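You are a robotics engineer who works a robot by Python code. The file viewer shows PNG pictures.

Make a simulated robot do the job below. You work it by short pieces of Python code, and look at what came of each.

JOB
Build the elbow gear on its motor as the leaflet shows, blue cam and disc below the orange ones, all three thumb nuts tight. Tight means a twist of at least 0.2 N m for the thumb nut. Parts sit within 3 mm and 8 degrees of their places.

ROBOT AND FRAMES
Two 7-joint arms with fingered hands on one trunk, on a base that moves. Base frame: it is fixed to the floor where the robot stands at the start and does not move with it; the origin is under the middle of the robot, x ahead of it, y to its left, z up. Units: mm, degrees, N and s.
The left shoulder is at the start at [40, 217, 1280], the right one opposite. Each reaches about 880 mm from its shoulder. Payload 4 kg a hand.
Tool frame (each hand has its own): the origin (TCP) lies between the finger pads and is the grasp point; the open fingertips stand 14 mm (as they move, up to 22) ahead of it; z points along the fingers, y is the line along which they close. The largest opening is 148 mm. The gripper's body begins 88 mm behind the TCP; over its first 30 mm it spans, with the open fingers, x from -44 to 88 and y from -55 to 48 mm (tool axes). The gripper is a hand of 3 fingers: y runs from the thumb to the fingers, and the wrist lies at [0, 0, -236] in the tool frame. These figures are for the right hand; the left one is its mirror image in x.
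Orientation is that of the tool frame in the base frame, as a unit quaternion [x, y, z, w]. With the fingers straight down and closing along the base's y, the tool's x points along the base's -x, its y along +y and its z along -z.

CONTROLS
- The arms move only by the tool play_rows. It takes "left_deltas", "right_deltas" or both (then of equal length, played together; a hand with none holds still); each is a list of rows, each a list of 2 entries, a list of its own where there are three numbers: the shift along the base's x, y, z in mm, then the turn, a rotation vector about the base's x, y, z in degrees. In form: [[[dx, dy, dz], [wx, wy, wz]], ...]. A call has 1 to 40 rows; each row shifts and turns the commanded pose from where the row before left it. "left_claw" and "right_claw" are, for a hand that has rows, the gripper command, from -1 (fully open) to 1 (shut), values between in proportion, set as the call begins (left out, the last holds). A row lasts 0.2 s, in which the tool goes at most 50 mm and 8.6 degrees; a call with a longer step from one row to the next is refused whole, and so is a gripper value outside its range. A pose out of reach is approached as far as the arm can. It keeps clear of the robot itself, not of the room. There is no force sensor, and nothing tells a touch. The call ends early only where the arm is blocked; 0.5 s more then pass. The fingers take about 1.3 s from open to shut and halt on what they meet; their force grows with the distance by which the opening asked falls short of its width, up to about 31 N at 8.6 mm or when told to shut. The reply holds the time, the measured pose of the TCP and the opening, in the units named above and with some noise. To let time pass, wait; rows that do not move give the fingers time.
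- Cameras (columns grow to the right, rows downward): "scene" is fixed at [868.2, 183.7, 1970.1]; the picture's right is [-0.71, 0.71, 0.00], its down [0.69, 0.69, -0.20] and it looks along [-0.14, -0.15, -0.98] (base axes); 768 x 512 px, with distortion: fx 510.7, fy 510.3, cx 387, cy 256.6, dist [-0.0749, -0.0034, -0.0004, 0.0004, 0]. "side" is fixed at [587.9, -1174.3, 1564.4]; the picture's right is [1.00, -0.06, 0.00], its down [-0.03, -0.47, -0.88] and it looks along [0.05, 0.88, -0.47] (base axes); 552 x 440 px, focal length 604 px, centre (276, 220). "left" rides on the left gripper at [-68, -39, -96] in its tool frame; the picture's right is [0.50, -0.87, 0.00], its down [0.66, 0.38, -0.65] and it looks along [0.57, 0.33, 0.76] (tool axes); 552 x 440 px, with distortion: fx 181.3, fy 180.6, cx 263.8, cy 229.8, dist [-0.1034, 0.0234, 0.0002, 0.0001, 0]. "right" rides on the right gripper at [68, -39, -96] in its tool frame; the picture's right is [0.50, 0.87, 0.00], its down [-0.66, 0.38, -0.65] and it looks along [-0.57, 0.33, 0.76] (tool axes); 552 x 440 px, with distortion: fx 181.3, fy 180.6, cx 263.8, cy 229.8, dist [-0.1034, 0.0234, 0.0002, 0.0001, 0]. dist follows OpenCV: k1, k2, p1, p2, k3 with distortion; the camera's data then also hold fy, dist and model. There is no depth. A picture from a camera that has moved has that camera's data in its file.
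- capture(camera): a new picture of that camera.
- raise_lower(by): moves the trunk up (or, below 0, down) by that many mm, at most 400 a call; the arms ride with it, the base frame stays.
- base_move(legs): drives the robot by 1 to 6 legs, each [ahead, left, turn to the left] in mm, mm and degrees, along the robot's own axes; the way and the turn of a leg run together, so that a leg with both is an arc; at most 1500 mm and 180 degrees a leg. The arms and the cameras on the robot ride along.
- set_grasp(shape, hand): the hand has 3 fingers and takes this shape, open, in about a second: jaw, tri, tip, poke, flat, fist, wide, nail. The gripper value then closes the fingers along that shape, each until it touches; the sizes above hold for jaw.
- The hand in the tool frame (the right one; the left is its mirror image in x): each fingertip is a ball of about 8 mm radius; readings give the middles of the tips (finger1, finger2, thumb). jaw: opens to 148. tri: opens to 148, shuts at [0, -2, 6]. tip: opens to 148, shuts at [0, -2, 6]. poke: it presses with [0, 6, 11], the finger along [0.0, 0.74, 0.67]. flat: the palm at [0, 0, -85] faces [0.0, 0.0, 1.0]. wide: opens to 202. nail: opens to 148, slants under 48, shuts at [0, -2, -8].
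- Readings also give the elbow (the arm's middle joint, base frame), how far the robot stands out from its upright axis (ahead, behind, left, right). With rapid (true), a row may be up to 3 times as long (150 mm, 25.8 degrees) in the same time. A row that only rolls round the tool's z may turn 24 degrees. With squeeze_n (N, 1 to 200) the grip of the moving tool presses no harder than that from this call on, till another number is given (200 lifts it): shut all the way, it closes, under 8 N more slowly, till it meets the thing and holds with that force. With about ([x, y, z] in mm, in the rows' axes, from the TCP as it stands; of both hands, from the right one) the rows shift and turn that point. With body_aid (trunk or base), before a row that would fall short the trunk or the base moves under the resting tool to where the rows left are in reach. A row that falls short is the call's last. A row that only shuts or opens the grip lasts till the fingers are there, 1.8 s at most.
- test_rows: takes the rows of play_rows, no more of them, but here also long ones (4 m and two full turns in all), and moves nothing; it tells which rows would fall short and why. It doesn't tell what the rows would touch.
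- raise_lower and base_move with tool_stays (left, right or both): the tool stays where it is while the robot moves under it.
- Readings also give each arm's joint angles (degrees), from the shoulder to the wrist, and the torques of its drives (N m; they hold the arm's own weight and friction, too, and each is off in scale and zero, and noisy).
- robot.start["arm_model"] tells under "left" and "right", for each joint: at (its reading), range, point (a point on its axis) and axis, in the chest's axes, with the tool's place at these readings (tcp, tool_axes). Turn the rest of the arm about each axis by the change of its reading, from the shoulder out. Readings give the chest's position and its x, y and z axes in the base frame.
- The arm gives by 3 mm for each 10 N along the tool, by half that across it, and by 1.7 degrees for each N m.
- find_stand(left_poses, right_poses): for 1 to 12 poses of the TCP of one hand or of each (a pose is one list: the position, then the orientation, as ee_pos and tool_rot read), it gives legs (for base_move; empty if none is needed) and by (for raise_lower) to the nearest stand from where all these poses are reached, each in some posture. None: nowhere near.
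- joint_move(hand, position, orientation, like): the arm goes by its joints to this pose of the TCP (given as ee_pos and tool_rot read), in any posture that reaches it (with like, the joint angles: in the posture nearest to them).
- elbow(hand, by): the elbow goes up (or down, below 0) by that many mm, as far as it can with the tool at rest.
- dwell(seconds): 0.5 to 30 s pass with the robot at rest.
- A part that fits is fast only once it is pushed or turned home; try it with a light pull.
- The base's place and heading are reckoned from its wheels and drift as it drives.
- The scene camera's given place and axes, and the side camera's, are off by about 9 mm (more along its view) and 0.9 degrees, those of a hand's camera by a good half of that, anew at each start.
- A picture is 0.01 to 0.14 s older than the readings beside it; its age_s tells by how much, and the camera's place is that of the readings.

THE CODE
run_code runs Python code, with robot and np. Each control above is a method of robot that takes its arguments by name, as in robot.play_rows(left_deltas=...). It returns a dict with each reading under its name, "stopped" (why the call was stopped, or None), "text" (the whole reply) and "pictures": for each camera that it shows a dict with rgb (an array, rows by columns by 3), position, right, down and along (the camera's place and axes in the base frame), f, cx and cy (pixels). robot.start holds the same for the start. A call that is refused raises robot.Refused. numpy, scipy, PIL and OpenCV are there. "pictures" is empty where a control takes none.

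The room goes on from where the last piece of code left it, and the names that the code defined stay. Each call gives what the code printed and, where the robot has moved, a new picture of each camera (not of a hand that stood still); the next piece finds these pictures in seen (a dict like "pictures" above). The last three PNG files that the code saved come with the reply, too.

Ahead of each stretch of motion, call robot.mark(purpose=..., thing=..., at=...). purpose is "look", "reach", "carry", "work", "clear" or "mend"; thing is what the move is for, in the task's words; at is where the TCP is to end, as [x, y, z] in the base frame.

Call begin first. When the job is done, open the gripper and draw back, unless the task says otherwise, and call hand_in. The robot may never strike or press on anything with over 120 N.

Request:
begin()

```text
The code runs in /workdir/runs/start0.
clock: 0.0
left_ee_pos: [515.6, 366.8, 1188.8]
left_tool_rot: [0.001, 1.0, 0.0, 0.0]
left_opening: 148.1
left_shape: jaw
left_fingertips: [[-70.8, 40.9, 6.4], [71.2, 40.7, 6.2], [0.5, -82.3, 5.5]]
left_joint angles: [118.4, 52.5, -107.7, 86.6, -113.6, 118.4, -97.7]
left_joint torques: [17.33, -4.65, 6.65, -2.51, -0.04, -0.07, -0.1]
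left_elbow: [263.2, 489.8, 1388.8]
right_ee_pos: [444.4, -81.2, 1218.3]
right_tool_rot: [0.0, 1.0, 0.0, -0.001]
right_opening: 147.9
right_shape: jaw
right_fingertips: [[70.6, 41.1, 5.8], [-69.8, 41.1, 6.5], [-1.1, -82.3, 6.1]]
right_joint angles: [110.6, 25.3, -85.3, 102.2, -111.3, 122.6, 126.8]
right_joint torques: [14.6, -1.89, 6.29, -4.2, -0.08, 0.11, -0.26]
right_elbow: [361.4, -345.4, 1402.8]
trunk travel left (down, up): [-450.0, 56.0]
robot x, y, heading: [-2.1, -0.2, 0.3]
stands out: [609.0, 276.0, 564.0, 405.0]
chest position: [4.7, 1.6, 1280.5]
chest axes: [[1.0, 0.0, -0.0046], [0.0, 1.0, -0.0011], [0.0046, 0.0011, 1.0]]
at 0 s; pictures: scene, right, left, side
```

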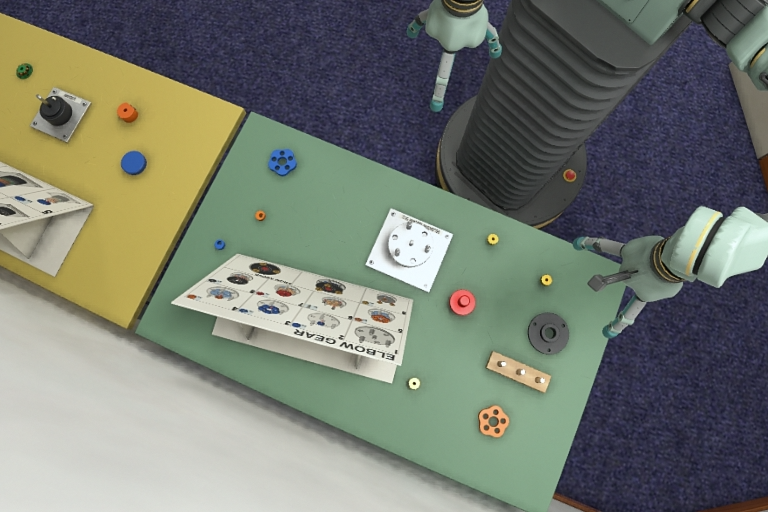

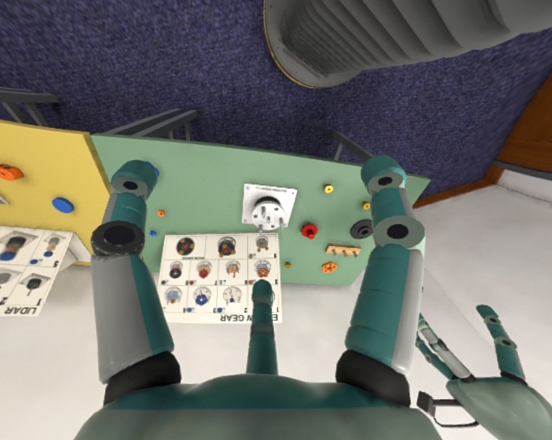

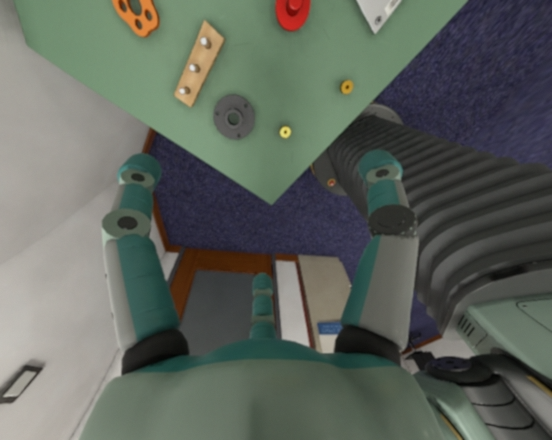

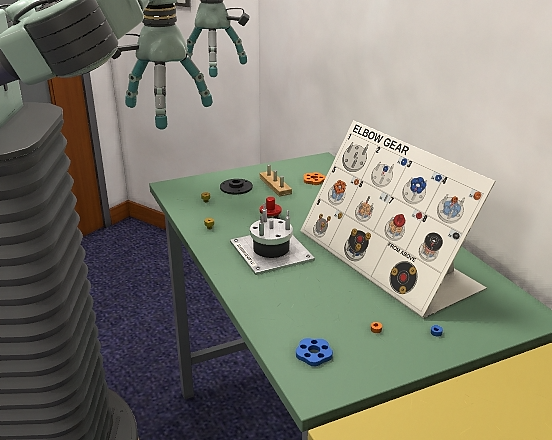

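```python
import numpy as np, cv2
from PIL import Image
print(robot.start.keys())
P=robot.start['pictures']
for k,v in P.items():
    print(k,{kk:(vv if kk!='rgb' else vv.shape) for kk,vv in v.items()})
print(robot.start['arm_model'])
def crop(img,box,s,name):
    im=Image.fromarray(img).crop(box)
    im=im.resize((int(im.width*s),int(im.height*s)),Image.LANCZOS)
    im.save(name); return im
crop(P['side']['rgb'],(290,110,510,330),5,'a.png')
im=crop(P['scene']['rgb'],(160,240,430,390),5,'b.png'); im.rotate(180).save('b.png')
im=crop(P['right']['rgb'],(150,220,300,330),8,'c.png'); im.rotate(180).save('c.png')
```

```text
dict_keys(['stopped', 'text', 'clock', 'left_ee_pos', 'left_tool_rot', 'left_opening', 'left_shape', 'left_fingertips', 'left_joint angles', 'left_joint torques', 'left_elbow', 'right_ee_pos', 'right_tool_rot', 'right_opening', 'right_shape', 'right_fingertips', 'right_joint angles', 'right_joint torques', 'right_elbow', 'trunk travel left (down, up)', 'robot x, y, heading', 'stands out', 'chest position', 'chest axes', 'pictures', 'arm_model'])
scene {'position': array([ 868.2,  183.7, 1970.1]), 'right': array([-0.7081,  0.7061,  0.    ]), 'down': array([ 0.6911,  0.693 , -0.205 ]), 'along': array([-0.1448, -0.1452, -0.9788]), 'f': 510.7, 'cx': 387.0, 'cy': 256.6, 'fy': 510.3, 'dist': array([-0.0749, -0.0034, -0.0004,  0.0004,  0.    ]), 'model': 'radial', 'age_s': 0.048, 'rgb': (512, 768, 3)}
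right {'position': array([ 376.3, -119.9, 1314.2]), 'right': array([-4.998e-01,  8.661e-01, -1.000e-04]), 'down': array([0.6571, 0.3794, 0.6514]), 'along': array([ 0.5643,  0.3255, -0.7587]), 'f': 181.3, 'cx': 263.8, 'cy': 229.8, 'fy': 180.6, 'dist': array([-1.034e-01,  2.340e-02,  2.000e-04,  1.000e-04,  0.000e+00]), 'model': 'radial', 'age_s': 0.032, 'rgb': (440, 552, 3)}
left {'position': array([ 581.5,  328.6, 1285.2]), 'right': array([-4.997e-01, -8.662e-01,  5.000e-04]), 'down': array([-0.6552,  0.3783,  0.6539]), 'along': array([-0.5666,  0.3264, -0.7566]), 'f': 181.3, 'cx': 263.8, 'cy': 229.8, 'fy': 180.6, 'dist': array([-1.034e-01,  2.340e-02,  2.000e-04,  1.000e-04,  0.000e+00]), 'model': 'radial', 'age_s': 0.023, 'rgb': (440, 552, 3)}
side {'position': array([  587.9, -1174.3,  1564.4]), 'right': array([ 0.9981, -0.0608,  0.    ]), 'down': array([-0.0287, -0.4713, -0.8815]), 'along': array([ 0.0536,  0.8799, -0.4722]), 'f': 604.4, 'cx': 276.0, 'cy': 220.0, 'age_s': 0.034, 'rgb': (440, 552, 3)}
{'left': {'at': [118.42, 52.52, -107.67, 86.56, -113.58, 118.41, -97.69], 'range': [[-66.0, 170.0], [-23.0, 147.0], [-147.0, 147.0], [2.0, 144.0], [-164.0, 164.0], [-164.0, 164.0], [-172.0, 172.0]], 'point': [[34.1, 145.0, 1.1], [34.1, 215.2, 1.2], [92.6, 302.1, 33.3], [253.4, 487.5, 111.1], [342.6, 465.1, 129.7], [501.2, 364.8, 151.2], [501.7, 364.8, 96.2]], 'axis': [[0.0, -1.0, -0.0011], [-0.4799, -0.001, 0.8773], [-0.5338, -0.7933, -0.2928], [0.2459, 0.1857, -0.9513], [-0.8396, 0.5312, -0.1133], [-0.1208, 0.8574, 0.5002], [-0.0089, -0.0013, 1.0]], 'slides': [False, False, False, False, False, False, False], 'tcp': [503.3, 365.1, -84.5], 'tool_axes': [[-1.0, -0.0005, -0.0089], [-0.0005, 1.0, 0.0013], [0.0089, 0.0013, -1.0]]}, 'right': {'at': [110.55, 25.33, -85.27, 102.15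, -111.32, 122.58, 126.84], 'range': [[-66.0, 170.0], [-23.0, 147.0], [-147.0, 147.0], [2.0, 144.0], [-164.0, 164.0], [-164.0, 164.0], [-172.0, 172.0]], 'point': [[34.1, -147.8, 0.8], [34.1, -217.9, 0.8], [126.7, -264.9, 35.9], [353.8, -347.3, 124.8], [397.2, -267.9, 149.6], [431.9, -84.6, 179.2], [432.3, -84.5, 124.2]], 'axis': [[0.0, -1.0, -0.0011], [0.3554, 0.001, -0.9347], [0.8448, -0.4282, 0.3207], [-0.3871, -0.0755, 0.9189], [0.1832, 0.9705, 0.1569], [-0.5155, 0.694, -0.5027], [0.0075, 0.0019, -1.0]], 'slides': [False, False, False, False, False, False, False], 'tcp': [433.6, -84.1, -56.4], 'tool_axes': [[-1.0, 0.0, -0.0075], [0.0, 1.0, 0.0019], [0.0075, 0.0019, -1.0]]}}
at 0 s; pictures: a.png, b.png, c.png
```

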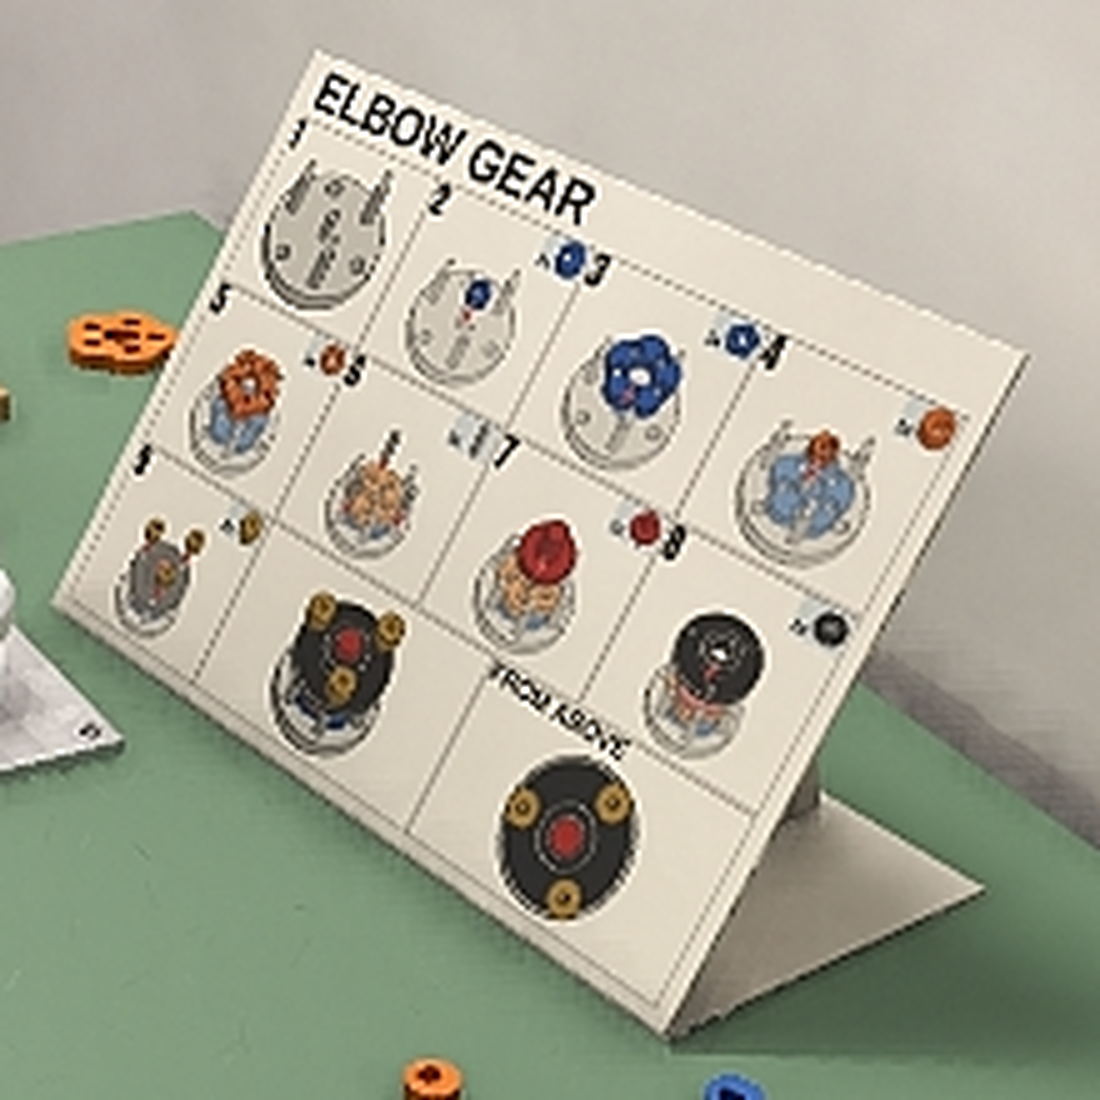

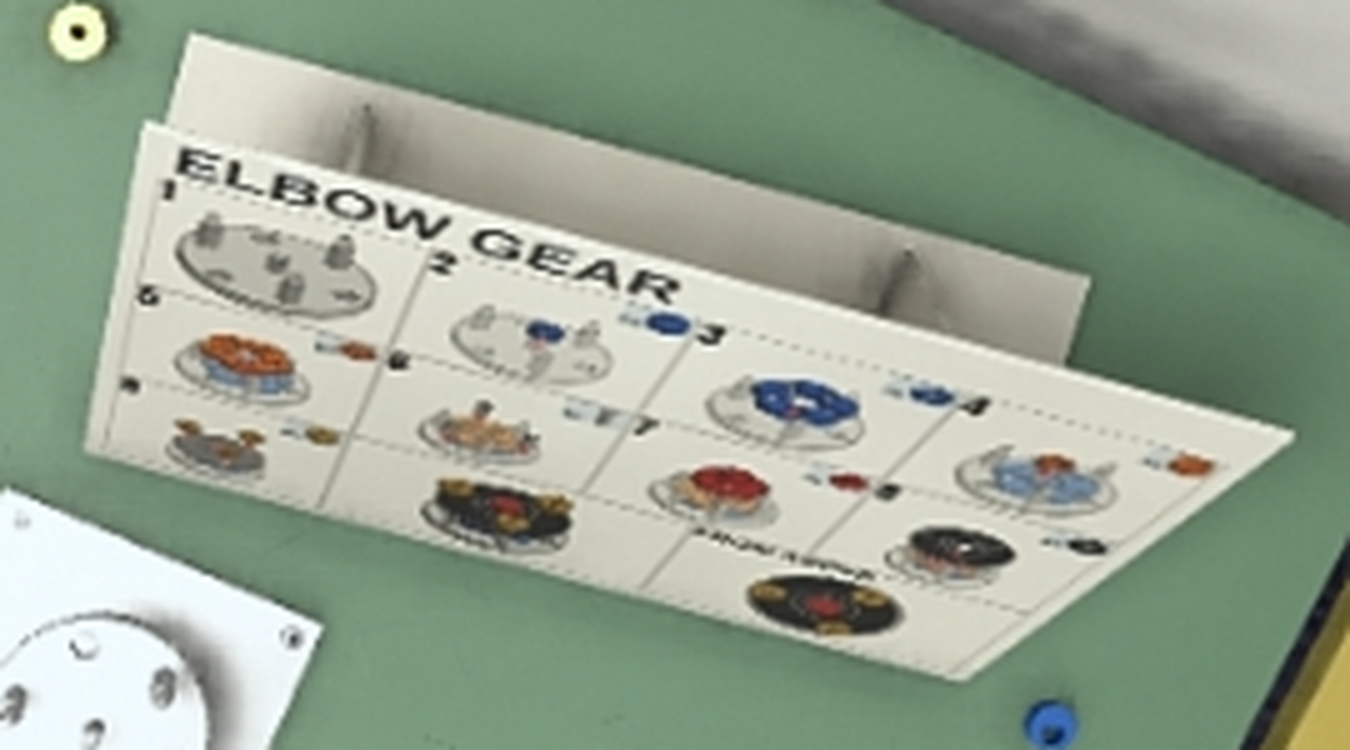

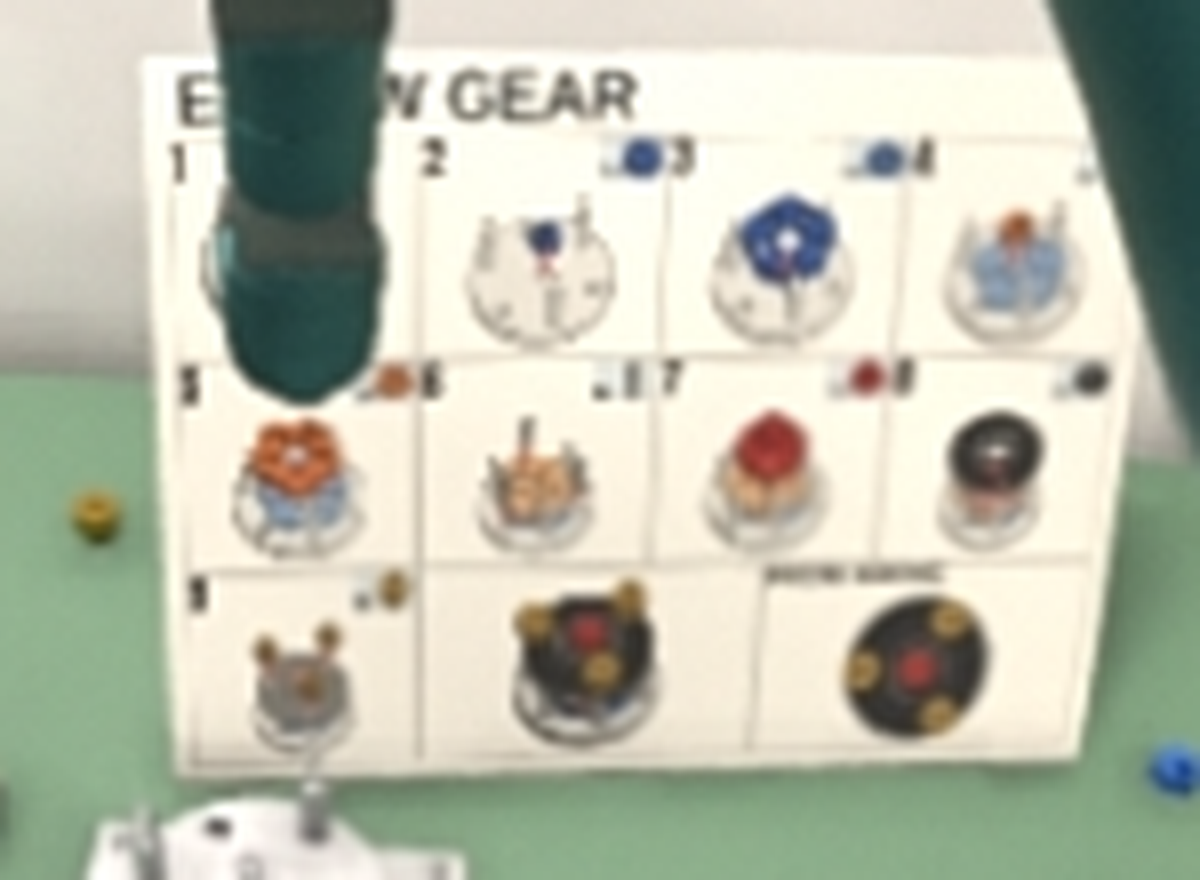

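```python
import time
def cap(cam,n=8):
    ims=[];
    for i in range(n):
        r=robot.capture(camera=cam); p=r['pictures'][cam]; ims.append(p['rgb'].astype(float))
    q=dict(p); q['rgb']=np.clip(np.mean(ims,0)+0.5,0,255).astype(np.uint8); q['f32']=np.mean(ims,0); q['all']=ims; q['r']=r
    return q
t=time.time()
S0=cap('scene',12); D0=cap('side',12); L0=cap('left',12); R0=cap('right',12)
print(time.time()-t, S0['r']['clock'], R0['r']['clock'])
print(np.std(np.array(S0['all']),0).mean(),np.std(np.array(D0['all']),0).mean(),np.std(np.array(L0['all']),0).mean())
def crop(img,box,s,name=None,interp=Image.BICUBIC):
    im=Image.fromarray(img).crop(box)
    im=im.resize((int(im.width*s),int(im.height*s)),interp)
    if name: im.save(name)
    return im
crop(S0['rgb'],(350,190,590,450),5,'a.png')
crop(D0['rgb'],(190,150,340,290),8,'b.png')
crop(L0['rgb'],(100,0,420,160),4,'c.png')
import datetime; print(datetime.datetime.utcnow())
```

```text
Traceback (most recent call last):
  File "code2", line 11, in <module>
    print(time.time()-t, S0['r']['clock'], R0['r']['clock'])
                         ~~~~~~~^^^^^^^^^
KeyError: 'clock'
at 0 s; pictures: none, as the robot has not moved
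```

```python
print(S0['r'].keys(), S0['r']['text'], R0['r']['text'])
print(np.std(np.array(S0['all']),0).mean(),np.std(np.array(D0['all']),0).mean(),np.std(np.array(L0['all']),0).mean())
def crop(img,box,s,name=None,interp=Image.BICUBIC):
    im=Image.fromarray(img).crop(box)
    im=im.resize((int(im.width*s),int(im.height*s)),interp)
    if name: im.save(name)
    return im
crop(S0['rgb'],(350,190,590,450),5,'a.png')
crop(D0['rgb'],(190,150,340,290),8,'b.png')
crop(L0['rgb'],(100,0,420,160),4,'c.png')
```

```text
dict_keys(['stopped', 'text', 'taken', 'pictures']) taken taken
0.7159885120394529 0.7189789965632137 5.586840972493465
at 0 s; pictures: a.png, b.png, c.png
```

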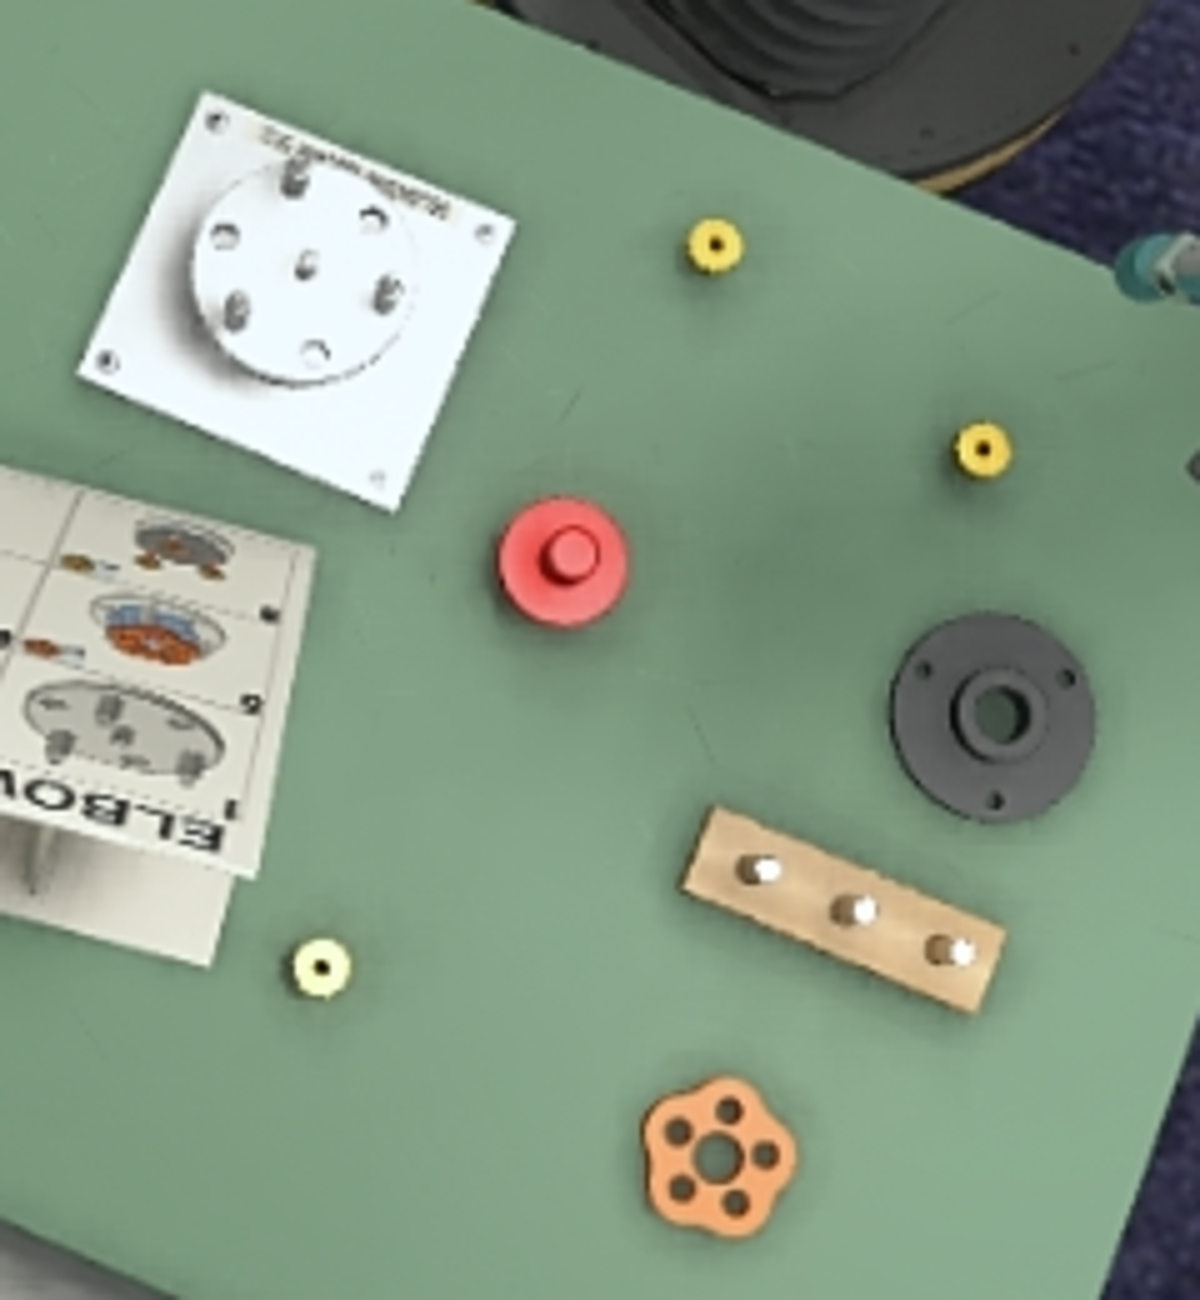

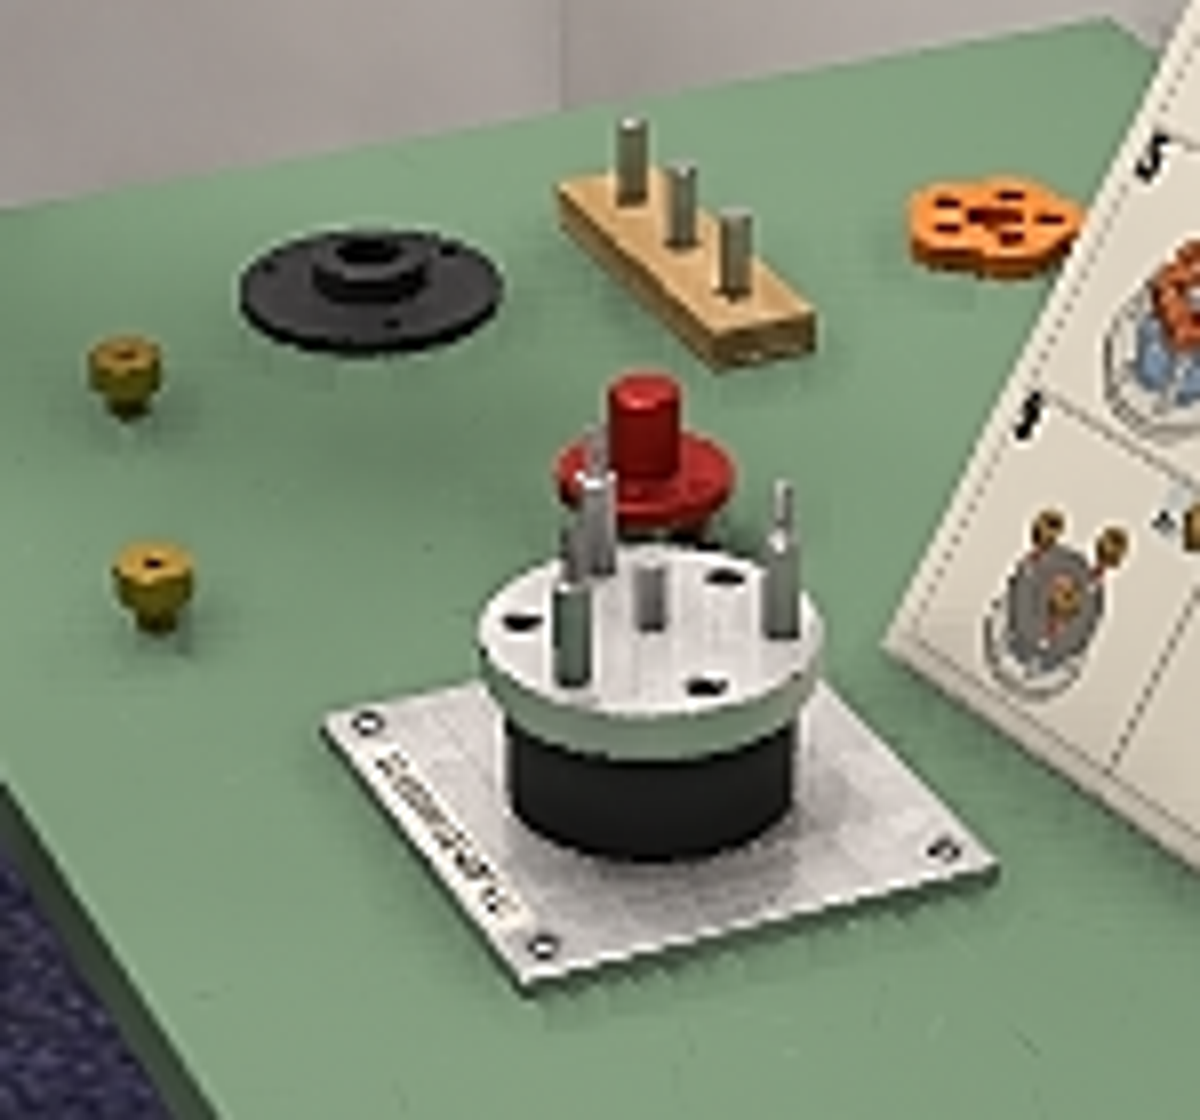

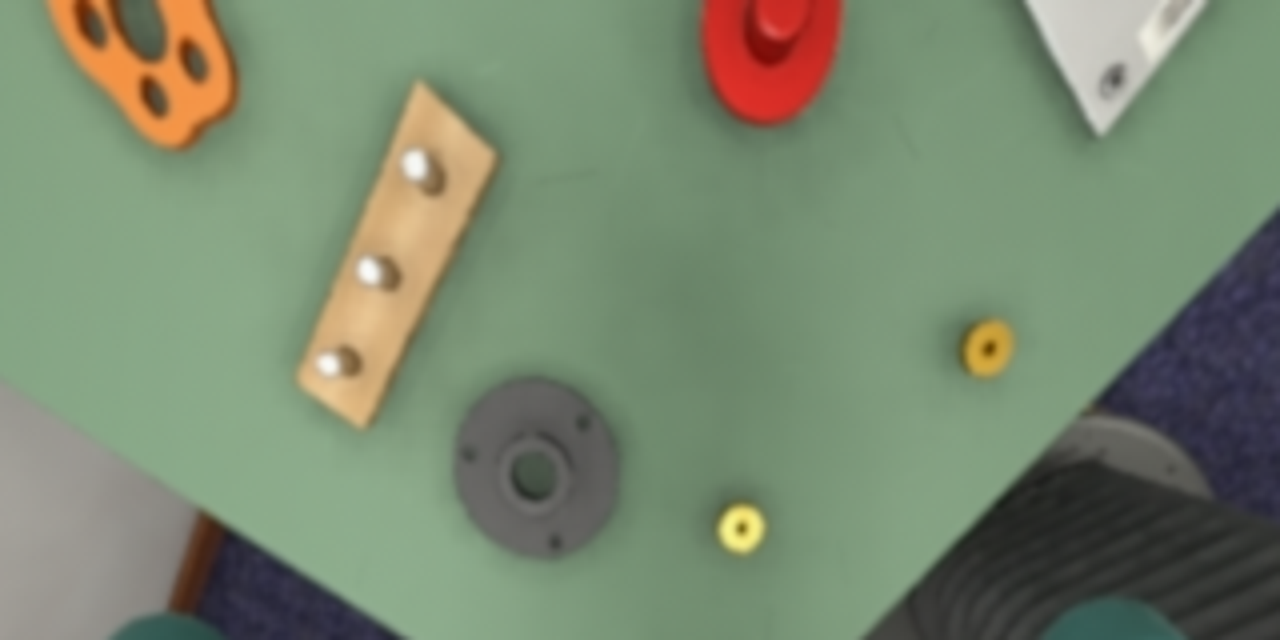

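```python
crop(S0['rgb'],(200,135,320,265),9,'a.png')
crop(D0['rgb'],(280,305,460,380),7,'b.png')
crop(R0['rgb'],(220,165,390,290),8,'c.png')
from scipy.spatial.transform import Rotation as Rot
def camR(c): return np.array([c['right'],c['down'],c['along']],float)  # rows
def orthon(M):
    u,s,vt=np.linalg.svd(M); return u@vt
def proj(c,X):
    X=np.atleast_2d(np.array(X,float)); Xc=(X-c['position'])@camR(c).T
    x=Xc[:,0]/Xc[:,2]; y=Xc[:,1]/Xc[:,2]
    d=c.get('dist',np.zeros(5)); r2=x*x+y*y
    k=1+d[0]*r2+d[1]*r2**2+d[4]*r2**3
    xd=x*k+2*d[2]*x*y+d[3]*(r2+2*x*x); yd=y*k+d[2]*(r2+2*y*y)+2*d[3]*x*y
    return np.stack([c['f']*xd+c['cx'],c.get('fy',c['f'])*yd+c['cy']],1)
def ray(c,uv):
    uv=np.atleast_2d(np.array(uv,float))
    xd=(uv[:,0]-c['cx'])/c['f']; yd=(uv[:,1]-c['cy'])/c.get('fy',c['f'])
    d=c.get('dist',np.zeros(5)); x=xd.copy(); y=yd.copy()
    for i in range(40):
        r2=x*x+y*y; k=1+d[0]*r2+d[1]*r2**2+d[4]*r2**3
        x=(xd-2*d[2]*x*y-d[3]*(r2+2*x*x))/k; y=(yd-d[2]*(r2+2*y*y)-2*d[3]*x*y)/k
    v=np.stack([x,y,np.ones_like(x)],1)@camR(c)
    return v/np.linalg.norm(v,axis=1,keepdims=True)
def onz(c,uv,z):
    v=ray(c,uv); t=(z-c['position'][2])/v[:,2]
    return c['position']+v*t[:,None]
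def tri(obs):
    A=np.zeros((3,3)); b=np.zeros(3)
    for c,uv in obs:
        v=ray(c,uv)[0]; M=np.eye(3)-np.outer(v,v); A+=M; b+=M@c['position']
    X=np.linalg.solve(A,b)
    return X,[np.round(proj(c,X)[0]-uv,1) for c,uv in obs]
np.set_printoptions(precision=2,suppress=True,linewidth=160)
print(tri([(S0,(492.7,238.5)),(D0,(208.8,220)),(L0,(347,86.5)),(R0,(328.5,188.5))]))
print(tri([(S0,(546.2,279.5)),(D0,(205.3,194)),(L0,(285,131.5)),(R0,(367,206))]))
print(tri([(S0,(282.2,161.7)),(D0,(314,349))]))
print(tri([(S0,(493.3,421)),(D0,(314,176.5)),(R0,(329,267.5))]))
```

```text
(array([498.4 , 170.03, 841.02]), [array([4.9, 3.4]), array([-0.8,  2.6]), array([ 6.2, -4.2]), array([0.1, 1.2])])
(array([481.74, 319.9 , 843.48]), [array([5.3, 3. ]), array([-1.4,  1.9]), array([ 4.6, -3.6]), array([-0.5,  1.8])])
(array([ 711.69, -322.09,  838.18]), [array([ 0.9, -0.6]), array([1.4, 0.2])])
(array([790.98, 438.24, 835.03]), [array([2.8, 0.9]), array([-2.3,  1.6]), array([-2. ,  1.5])])
at 0 s; pictures: a.png, b.png, c.png
```

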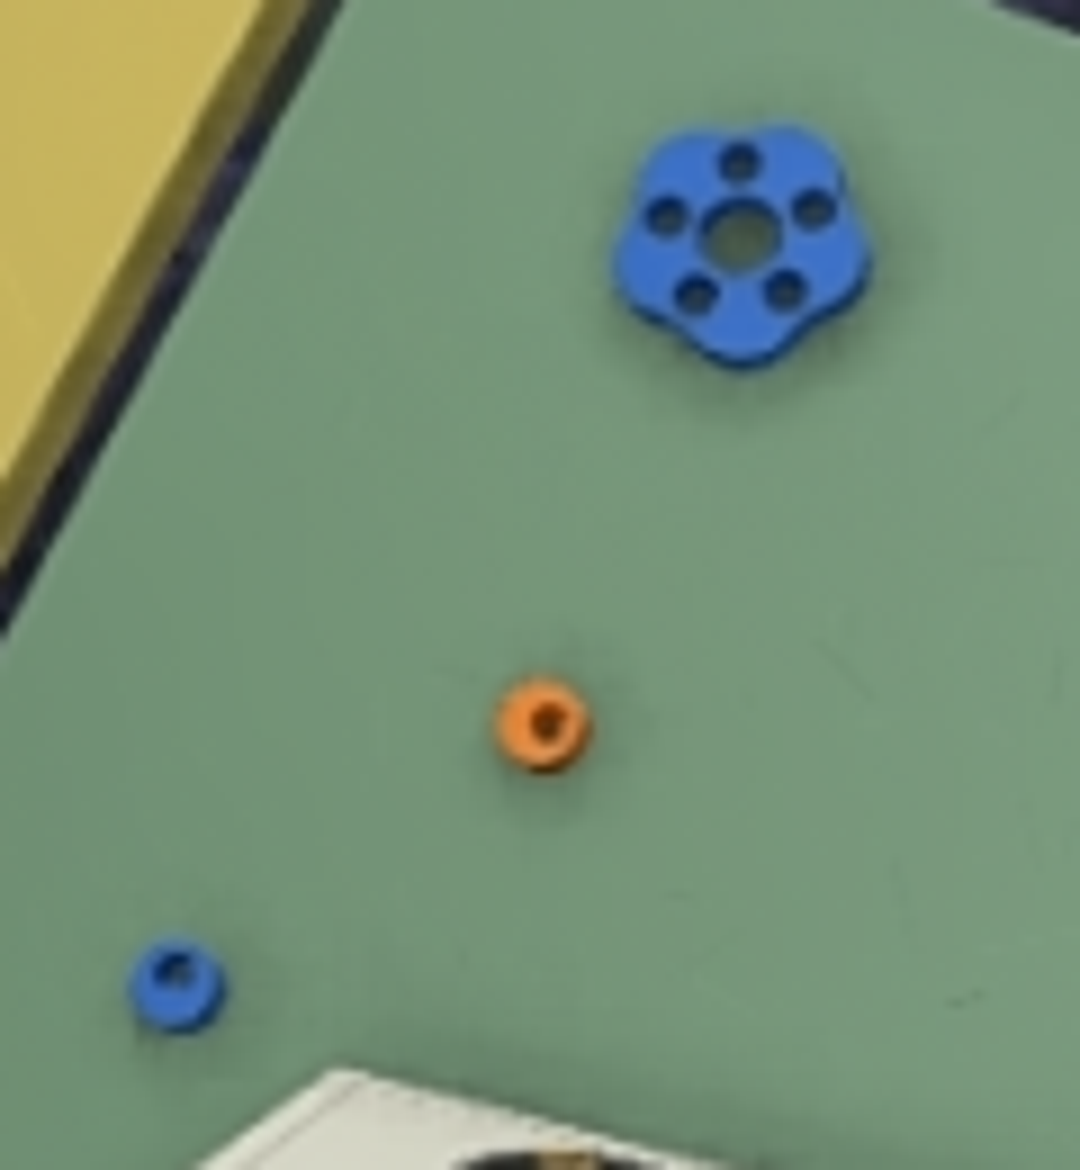

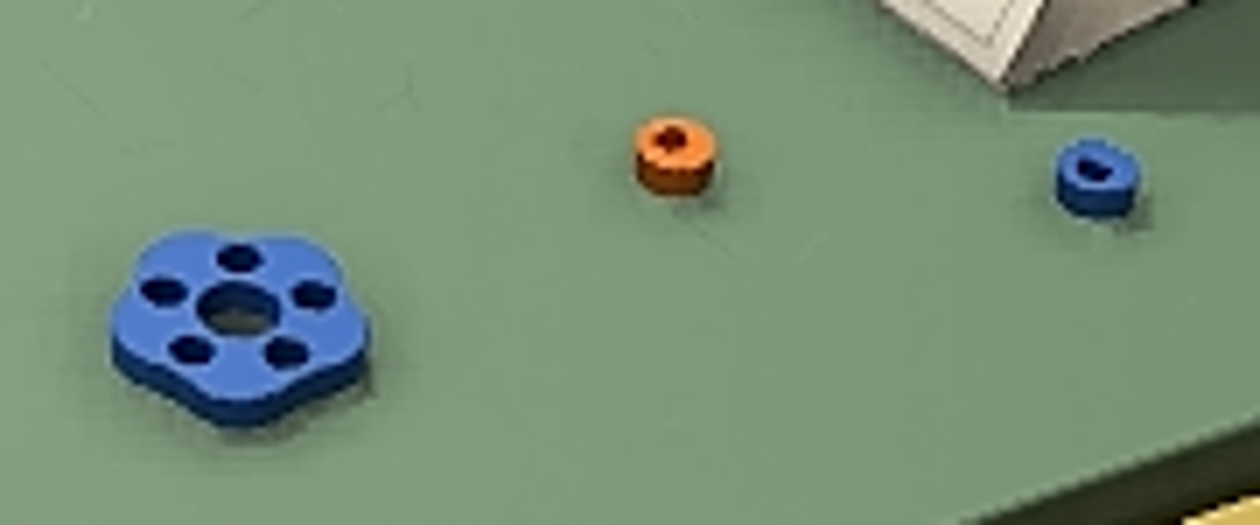

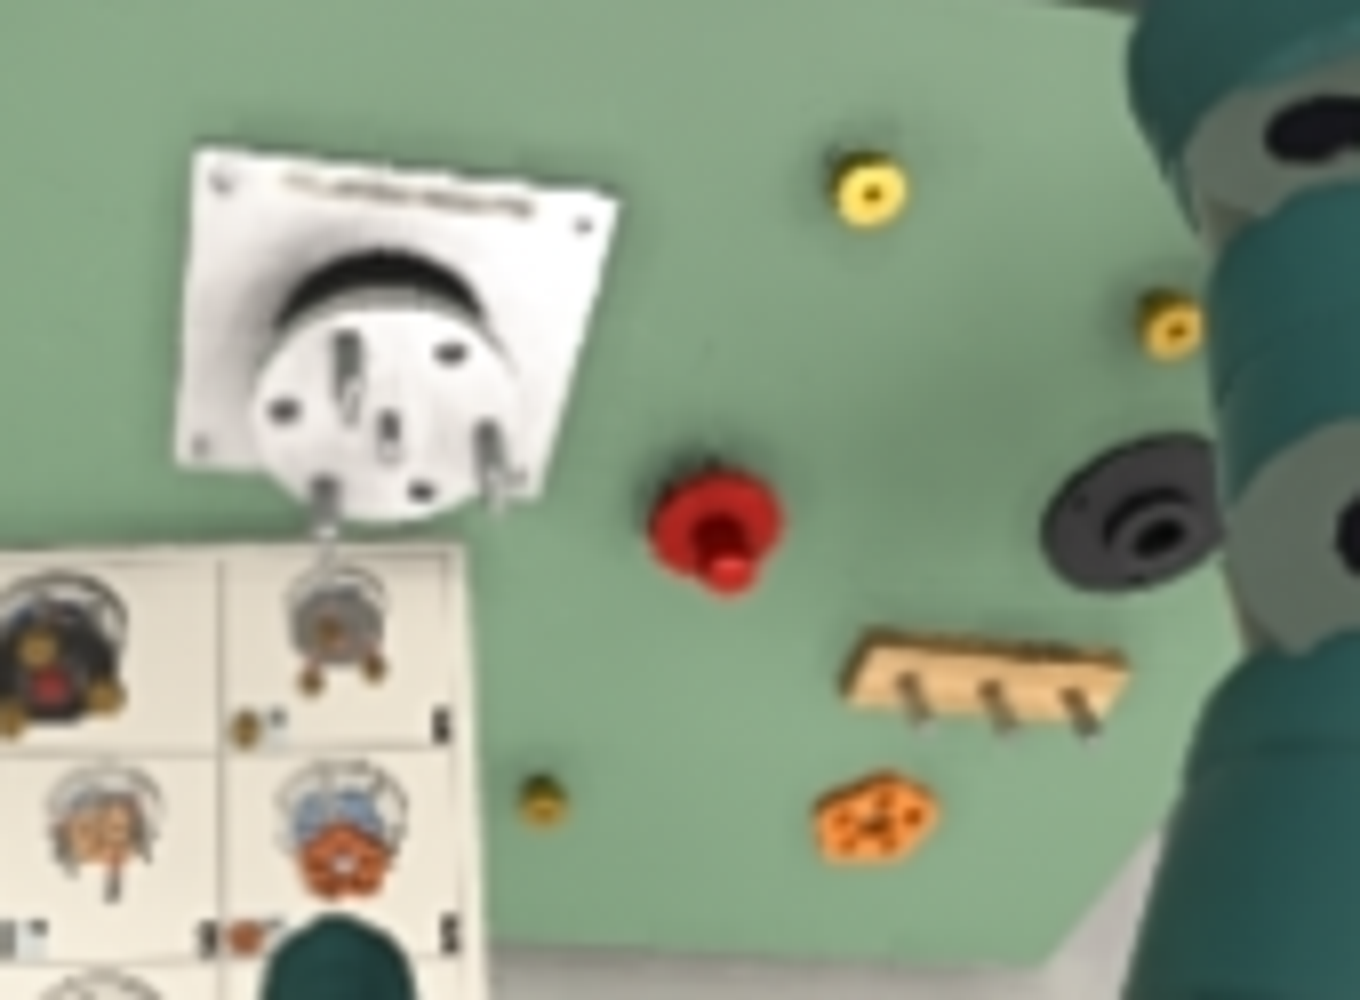

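```python
from PIL import ImageDraw
st=robot.start
def T_of(r,h):
    return np.array(r[h+'_ee_pos'],float), Rot.from_quat(r[h+'_tool_rot']).as_matrix()
def tips_w(r,h):
    p,R=T_of(r,h); return p+np.array(r[h+'_fingertips'])@R.T
def ov(c,box,s,pts=None,name=None,col=(255,0,0),lines=None,gam=1.0,interp=Image.BICUBIC):
    img=c['rgb']
    if gam!=1: img=(255*(img/255.)**gam).astype(np.uint8)
    im=crop(img,box,s,interp=interp); d=ImageDraw.Draw(im)
    if pts is not None:
        for u,v in np.atleast_2d(pts):
            U=(u-box[0])*s; V=(v-box[1])*s; d.line([U-4,V,U+4,V],fill=col); d.line([U,V-4,U,V+4],fill=col)
    if lines is not None:
        for l in lines:
            d.line([((u-box[0])*s,(v-box[1])*s) for u,v in l],fill=col)
    if name: im.save(name)
    return im
def hcat(ims,name):
    W=sum(i.width for i in ims); H=max(i.height for i in ims); o=Image.new('RGB',(W,H)); x=0
    for i in ims: o.paste(i,(x,0)); x+=i.width
    o.save(name); return o
TW=np.vstack([tips_w(st,'left'),tips_w(st,'right')])
print(TW); print(proj(S0,TW)); print(proj(D0,TW))
hcat([ov(S0,(395,10,515,130),6,proj(S0,TW)),ov(S0,(560,225,680,345),6,proj(S0,TW))],'a.png')
ov(D0,(110,0,270,140),8,proj(D0,TW),'b.png')
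ov(R0,(70,130,450,440),3.5,proj(R0,TW[3:]),'c.png')
```

```text
[[ 586.48  407.56 1182.4 ]
 [ 444.48  407.64 1182.6 ]
 [ 514.94  284.5  1183.3 ]
 [ 373.79  -40.1  1212.64]
 [ 514.19  -40.1  1211.66]
 [ 445.49 -163.5  1212.2 ]]
[[617.25 334.99]
 [672.48 271.35]
 [588.1  248.44]
 [501.23  53.68]
 [443.88 106.78]
 [418.98  34.23]]
[[238.48  62.86]
 [183.55  63.58]
 [209.12  75.28]
 [127.78 105.51]
 [201.77 104.65]
 [158.59 126.67]]
at 0 s; pictures: a.png, b.png, c.png
```

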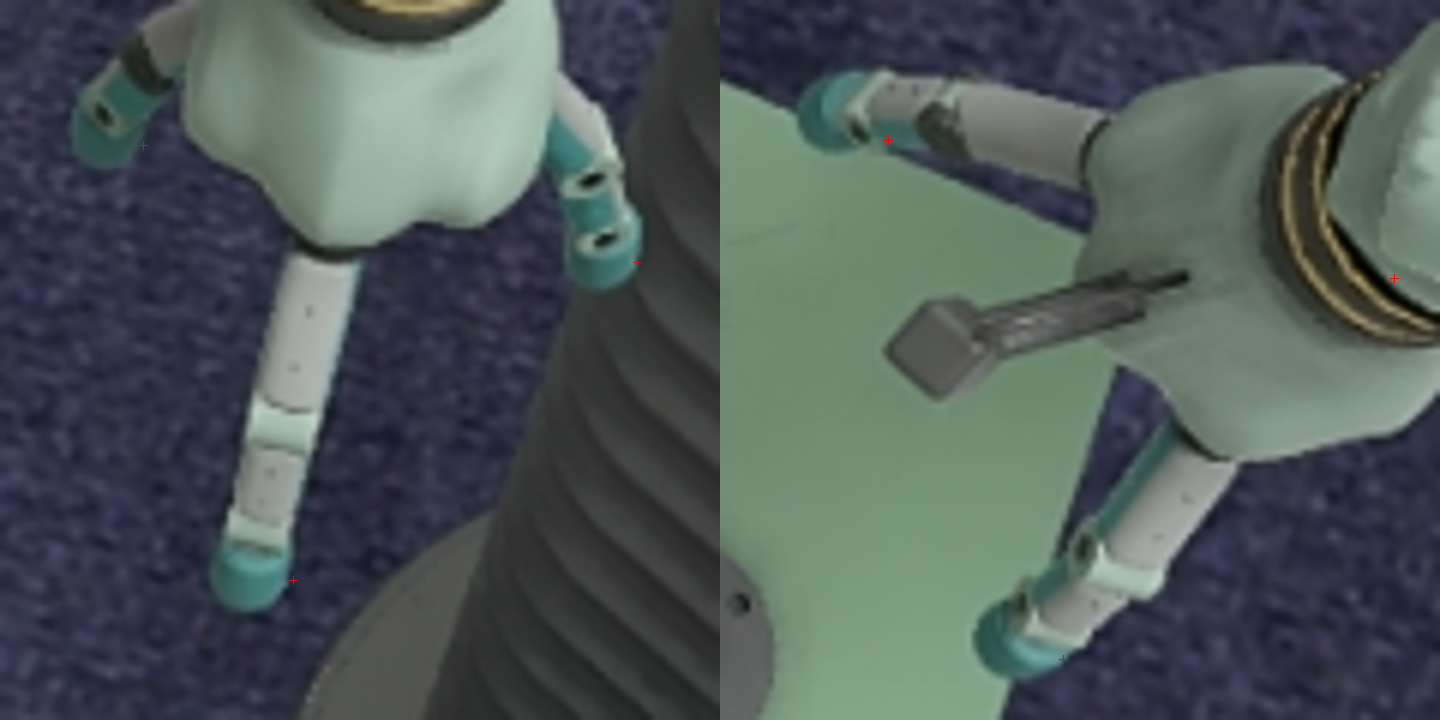

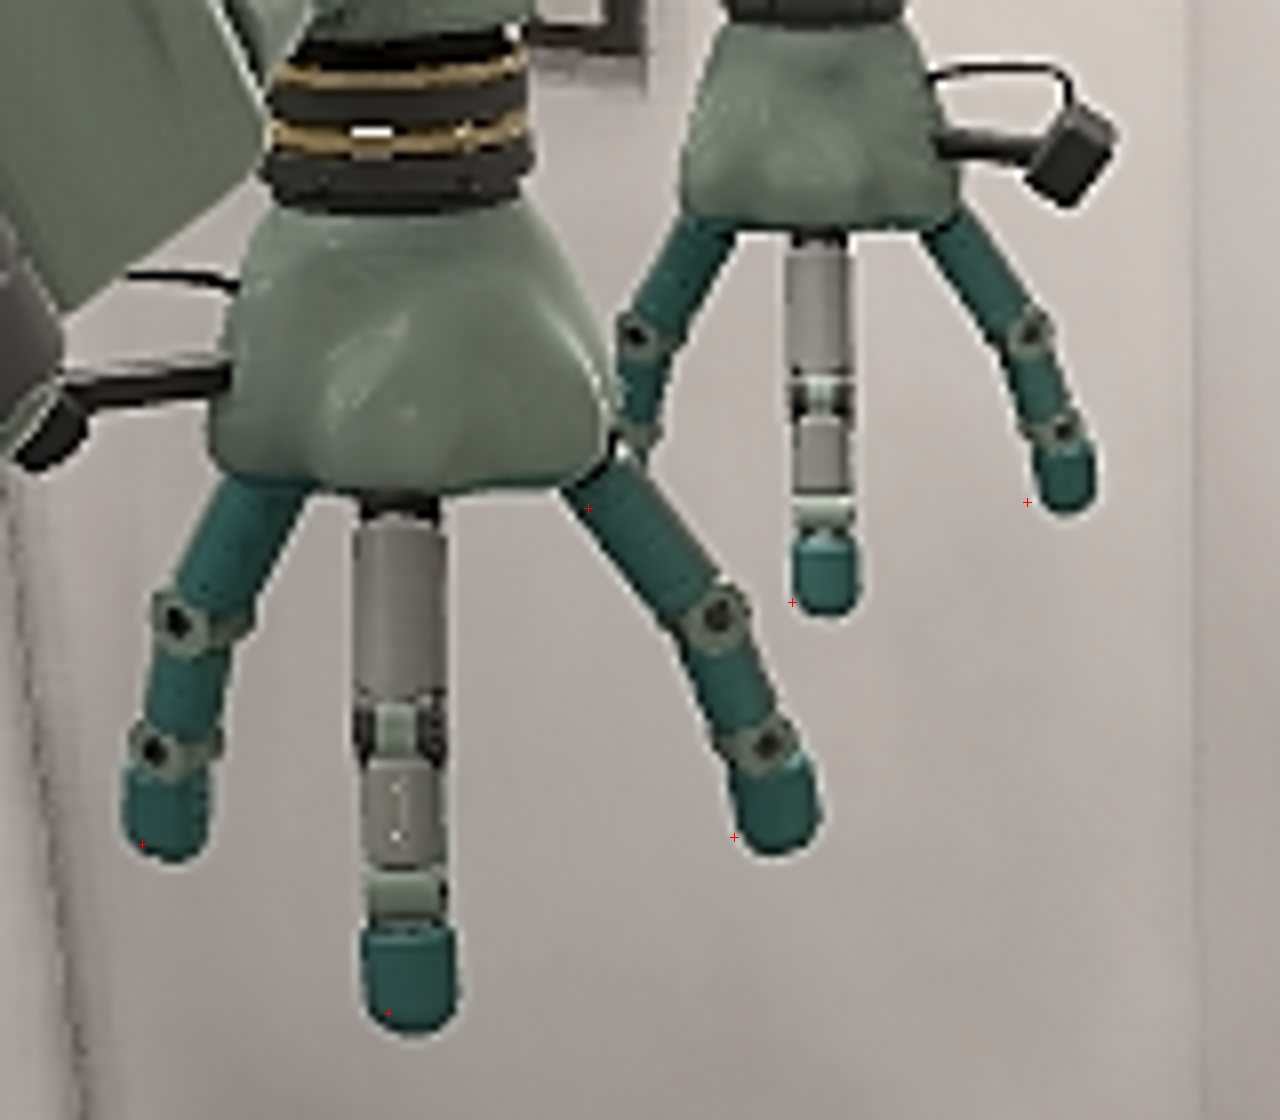

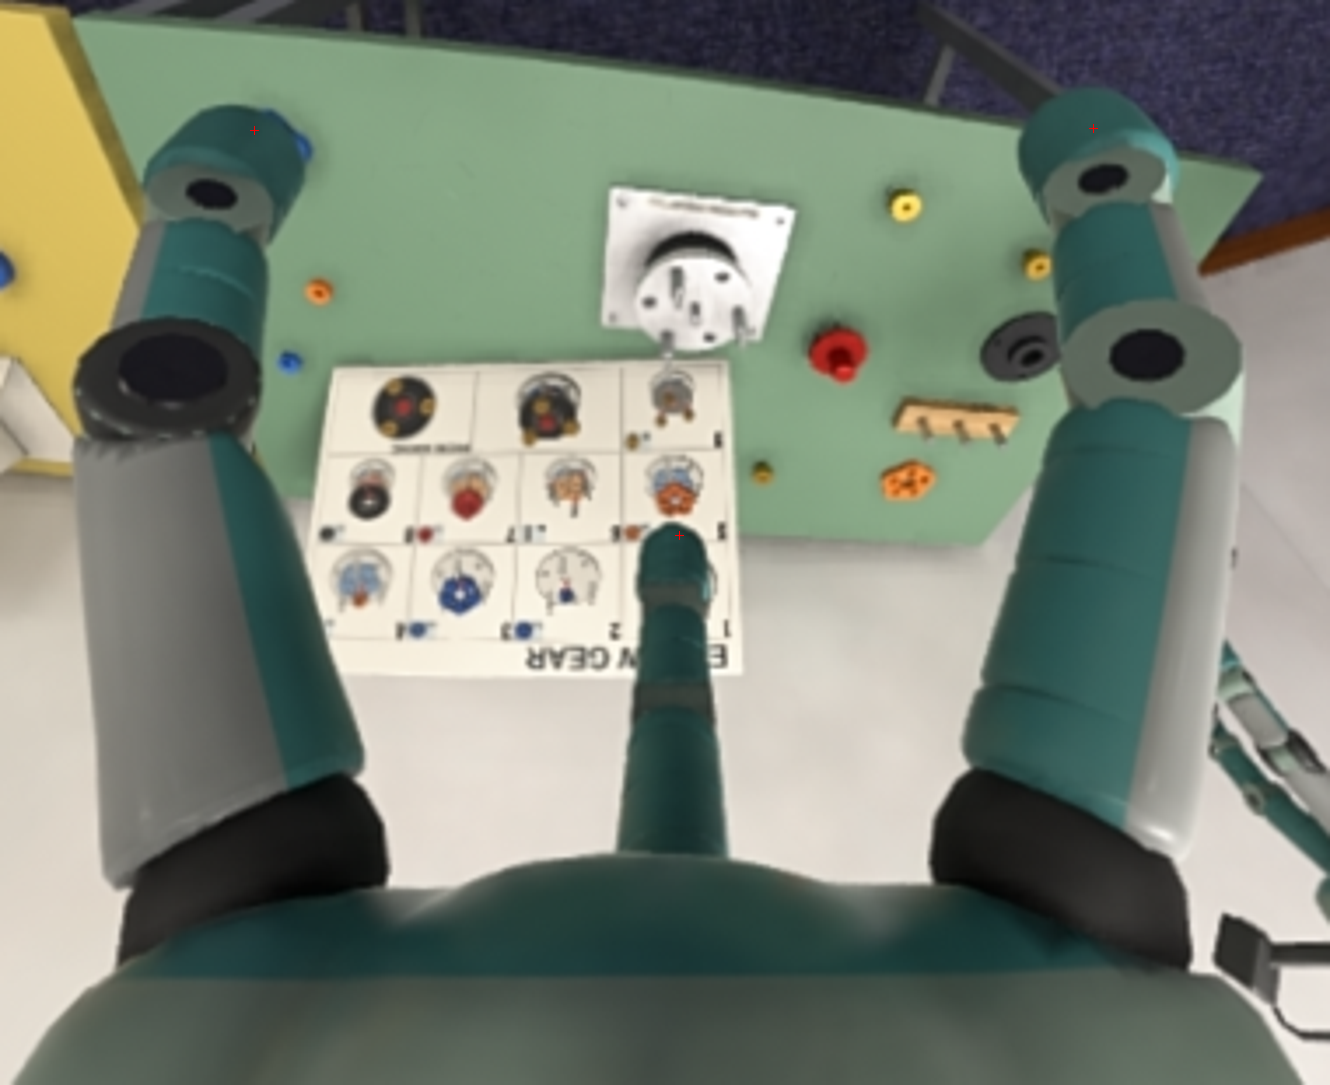

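```python
for cam in ('left','right'):
    ps=[];
    for i in range(12):
        p=robot.capture(camera=cam)['pictures'][cam]; ps.append(np.r_[p['position'],p['right']*1000,p['along']*1000])
    ps=np.array(ps); print(cam,ps.mean(0),ps.std(0)); print(ps[:3])
print([m for m in dir(robot) if not m.startswith('_')])
print(st['text'])
import os; print(os.listdir('.'))
```

```text
left [ 581.5  328.6 1285.2 -499.7 -866.2    0.5 -566.6  326.4 -756.6] [0. 0. 0. 0. 0. 0. 0. 0. 0.]
[[ 581.5  328.6 1285.2 -499.7 -866.2    0.5 -566.6  326.4 -756.6]
 [ 581.5  328.6 1285.2 -499.7 -866.2    0.5 -566.6  326.4 -756.6]
 [ 581.5  328.6 1285.2 -499.7 -866.2    0.5 -566.6  326.4 -756.6]]
right [ 376.3 -119.9 1314.2 -499.8  866.1   -0.1  564.3  325.5 -758.7] [0. 0. 0. 0. 0. 0. 0. 0. 0.]
[[ 376.3 -119.9 1314.2 -499.8  866.1   -0.1  564.3  325.5 -758.7]
 [ 376.3 -119.9 1314.2 -499.8  866.1   -0.1  564.3  325.5 -758.7]
 [ 376.3 -119.9 1314.2 -499.8  866.1   -0.1  564.3  325.5 -758.7]]
['Refused', 'start']
clock: 0.0
left_ee_pos: [515.6, 366.8, 1188.8]
left_tool_rot: [0.001, 1.0, 0.0, 0.0]
left_opening: 148.1
left_shape: jaw
left_fingertips: [[-70.8, 40.9, 6.4], [71.2, 40.7, 6.2], [0.5, -82.3, 5.5]]
left_joint angles: [118.4, 52.5, -107.7, 86.6, -113.6, 118.4, -97.7]
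left_joint torques: [17.33, -4.65, 6.65, -2.51, -0.04, -0.07, -0.1]
left_elbow: [263.2, 489.8, 1388.8]
right_ee_pos: [444.4, -81.2, 1218.3]
right_tool_rot: [0.0, 1.0, 0.0, -0.001]
right_opening: 147.9
right_shape: jaw
right_fingertips: [[70.6, 41.1, 5.8], [-69.8, 41.1, 6.5], [-1.1, -82.3, 6.1]]
right_joint angles: [110.6, 25.3, -85.3, 102.2, -111.3, 122.6, 126.8]
right_joint torques: [14.6, -1.89, 6.29, -4.2, -0.08, 0.11, -0.26]
right_elbow: [361.4, -345.4, 1402.8]
trunk travel left (down, up): [-450.0, 56.0]
robot x, y, heading: [-2.1, -0.2, 0.3]
stands out: [609.0, 276.0, 564.0, 405.0]
chest position: [4.7, 1.6, 1280.5]
chest axes: [[1.0, 0.0, -0.0046], [0.0, 1.0, -0.0011], [0.0046, 0.0011, 1.0]]
['now.json', '.link', '.new', 'a.png', '.mark', 'c.png', '.shown', 'printed.txt', 'pics', 'b.png']
at 0 s; pictures: none, as the robot has not moved
```

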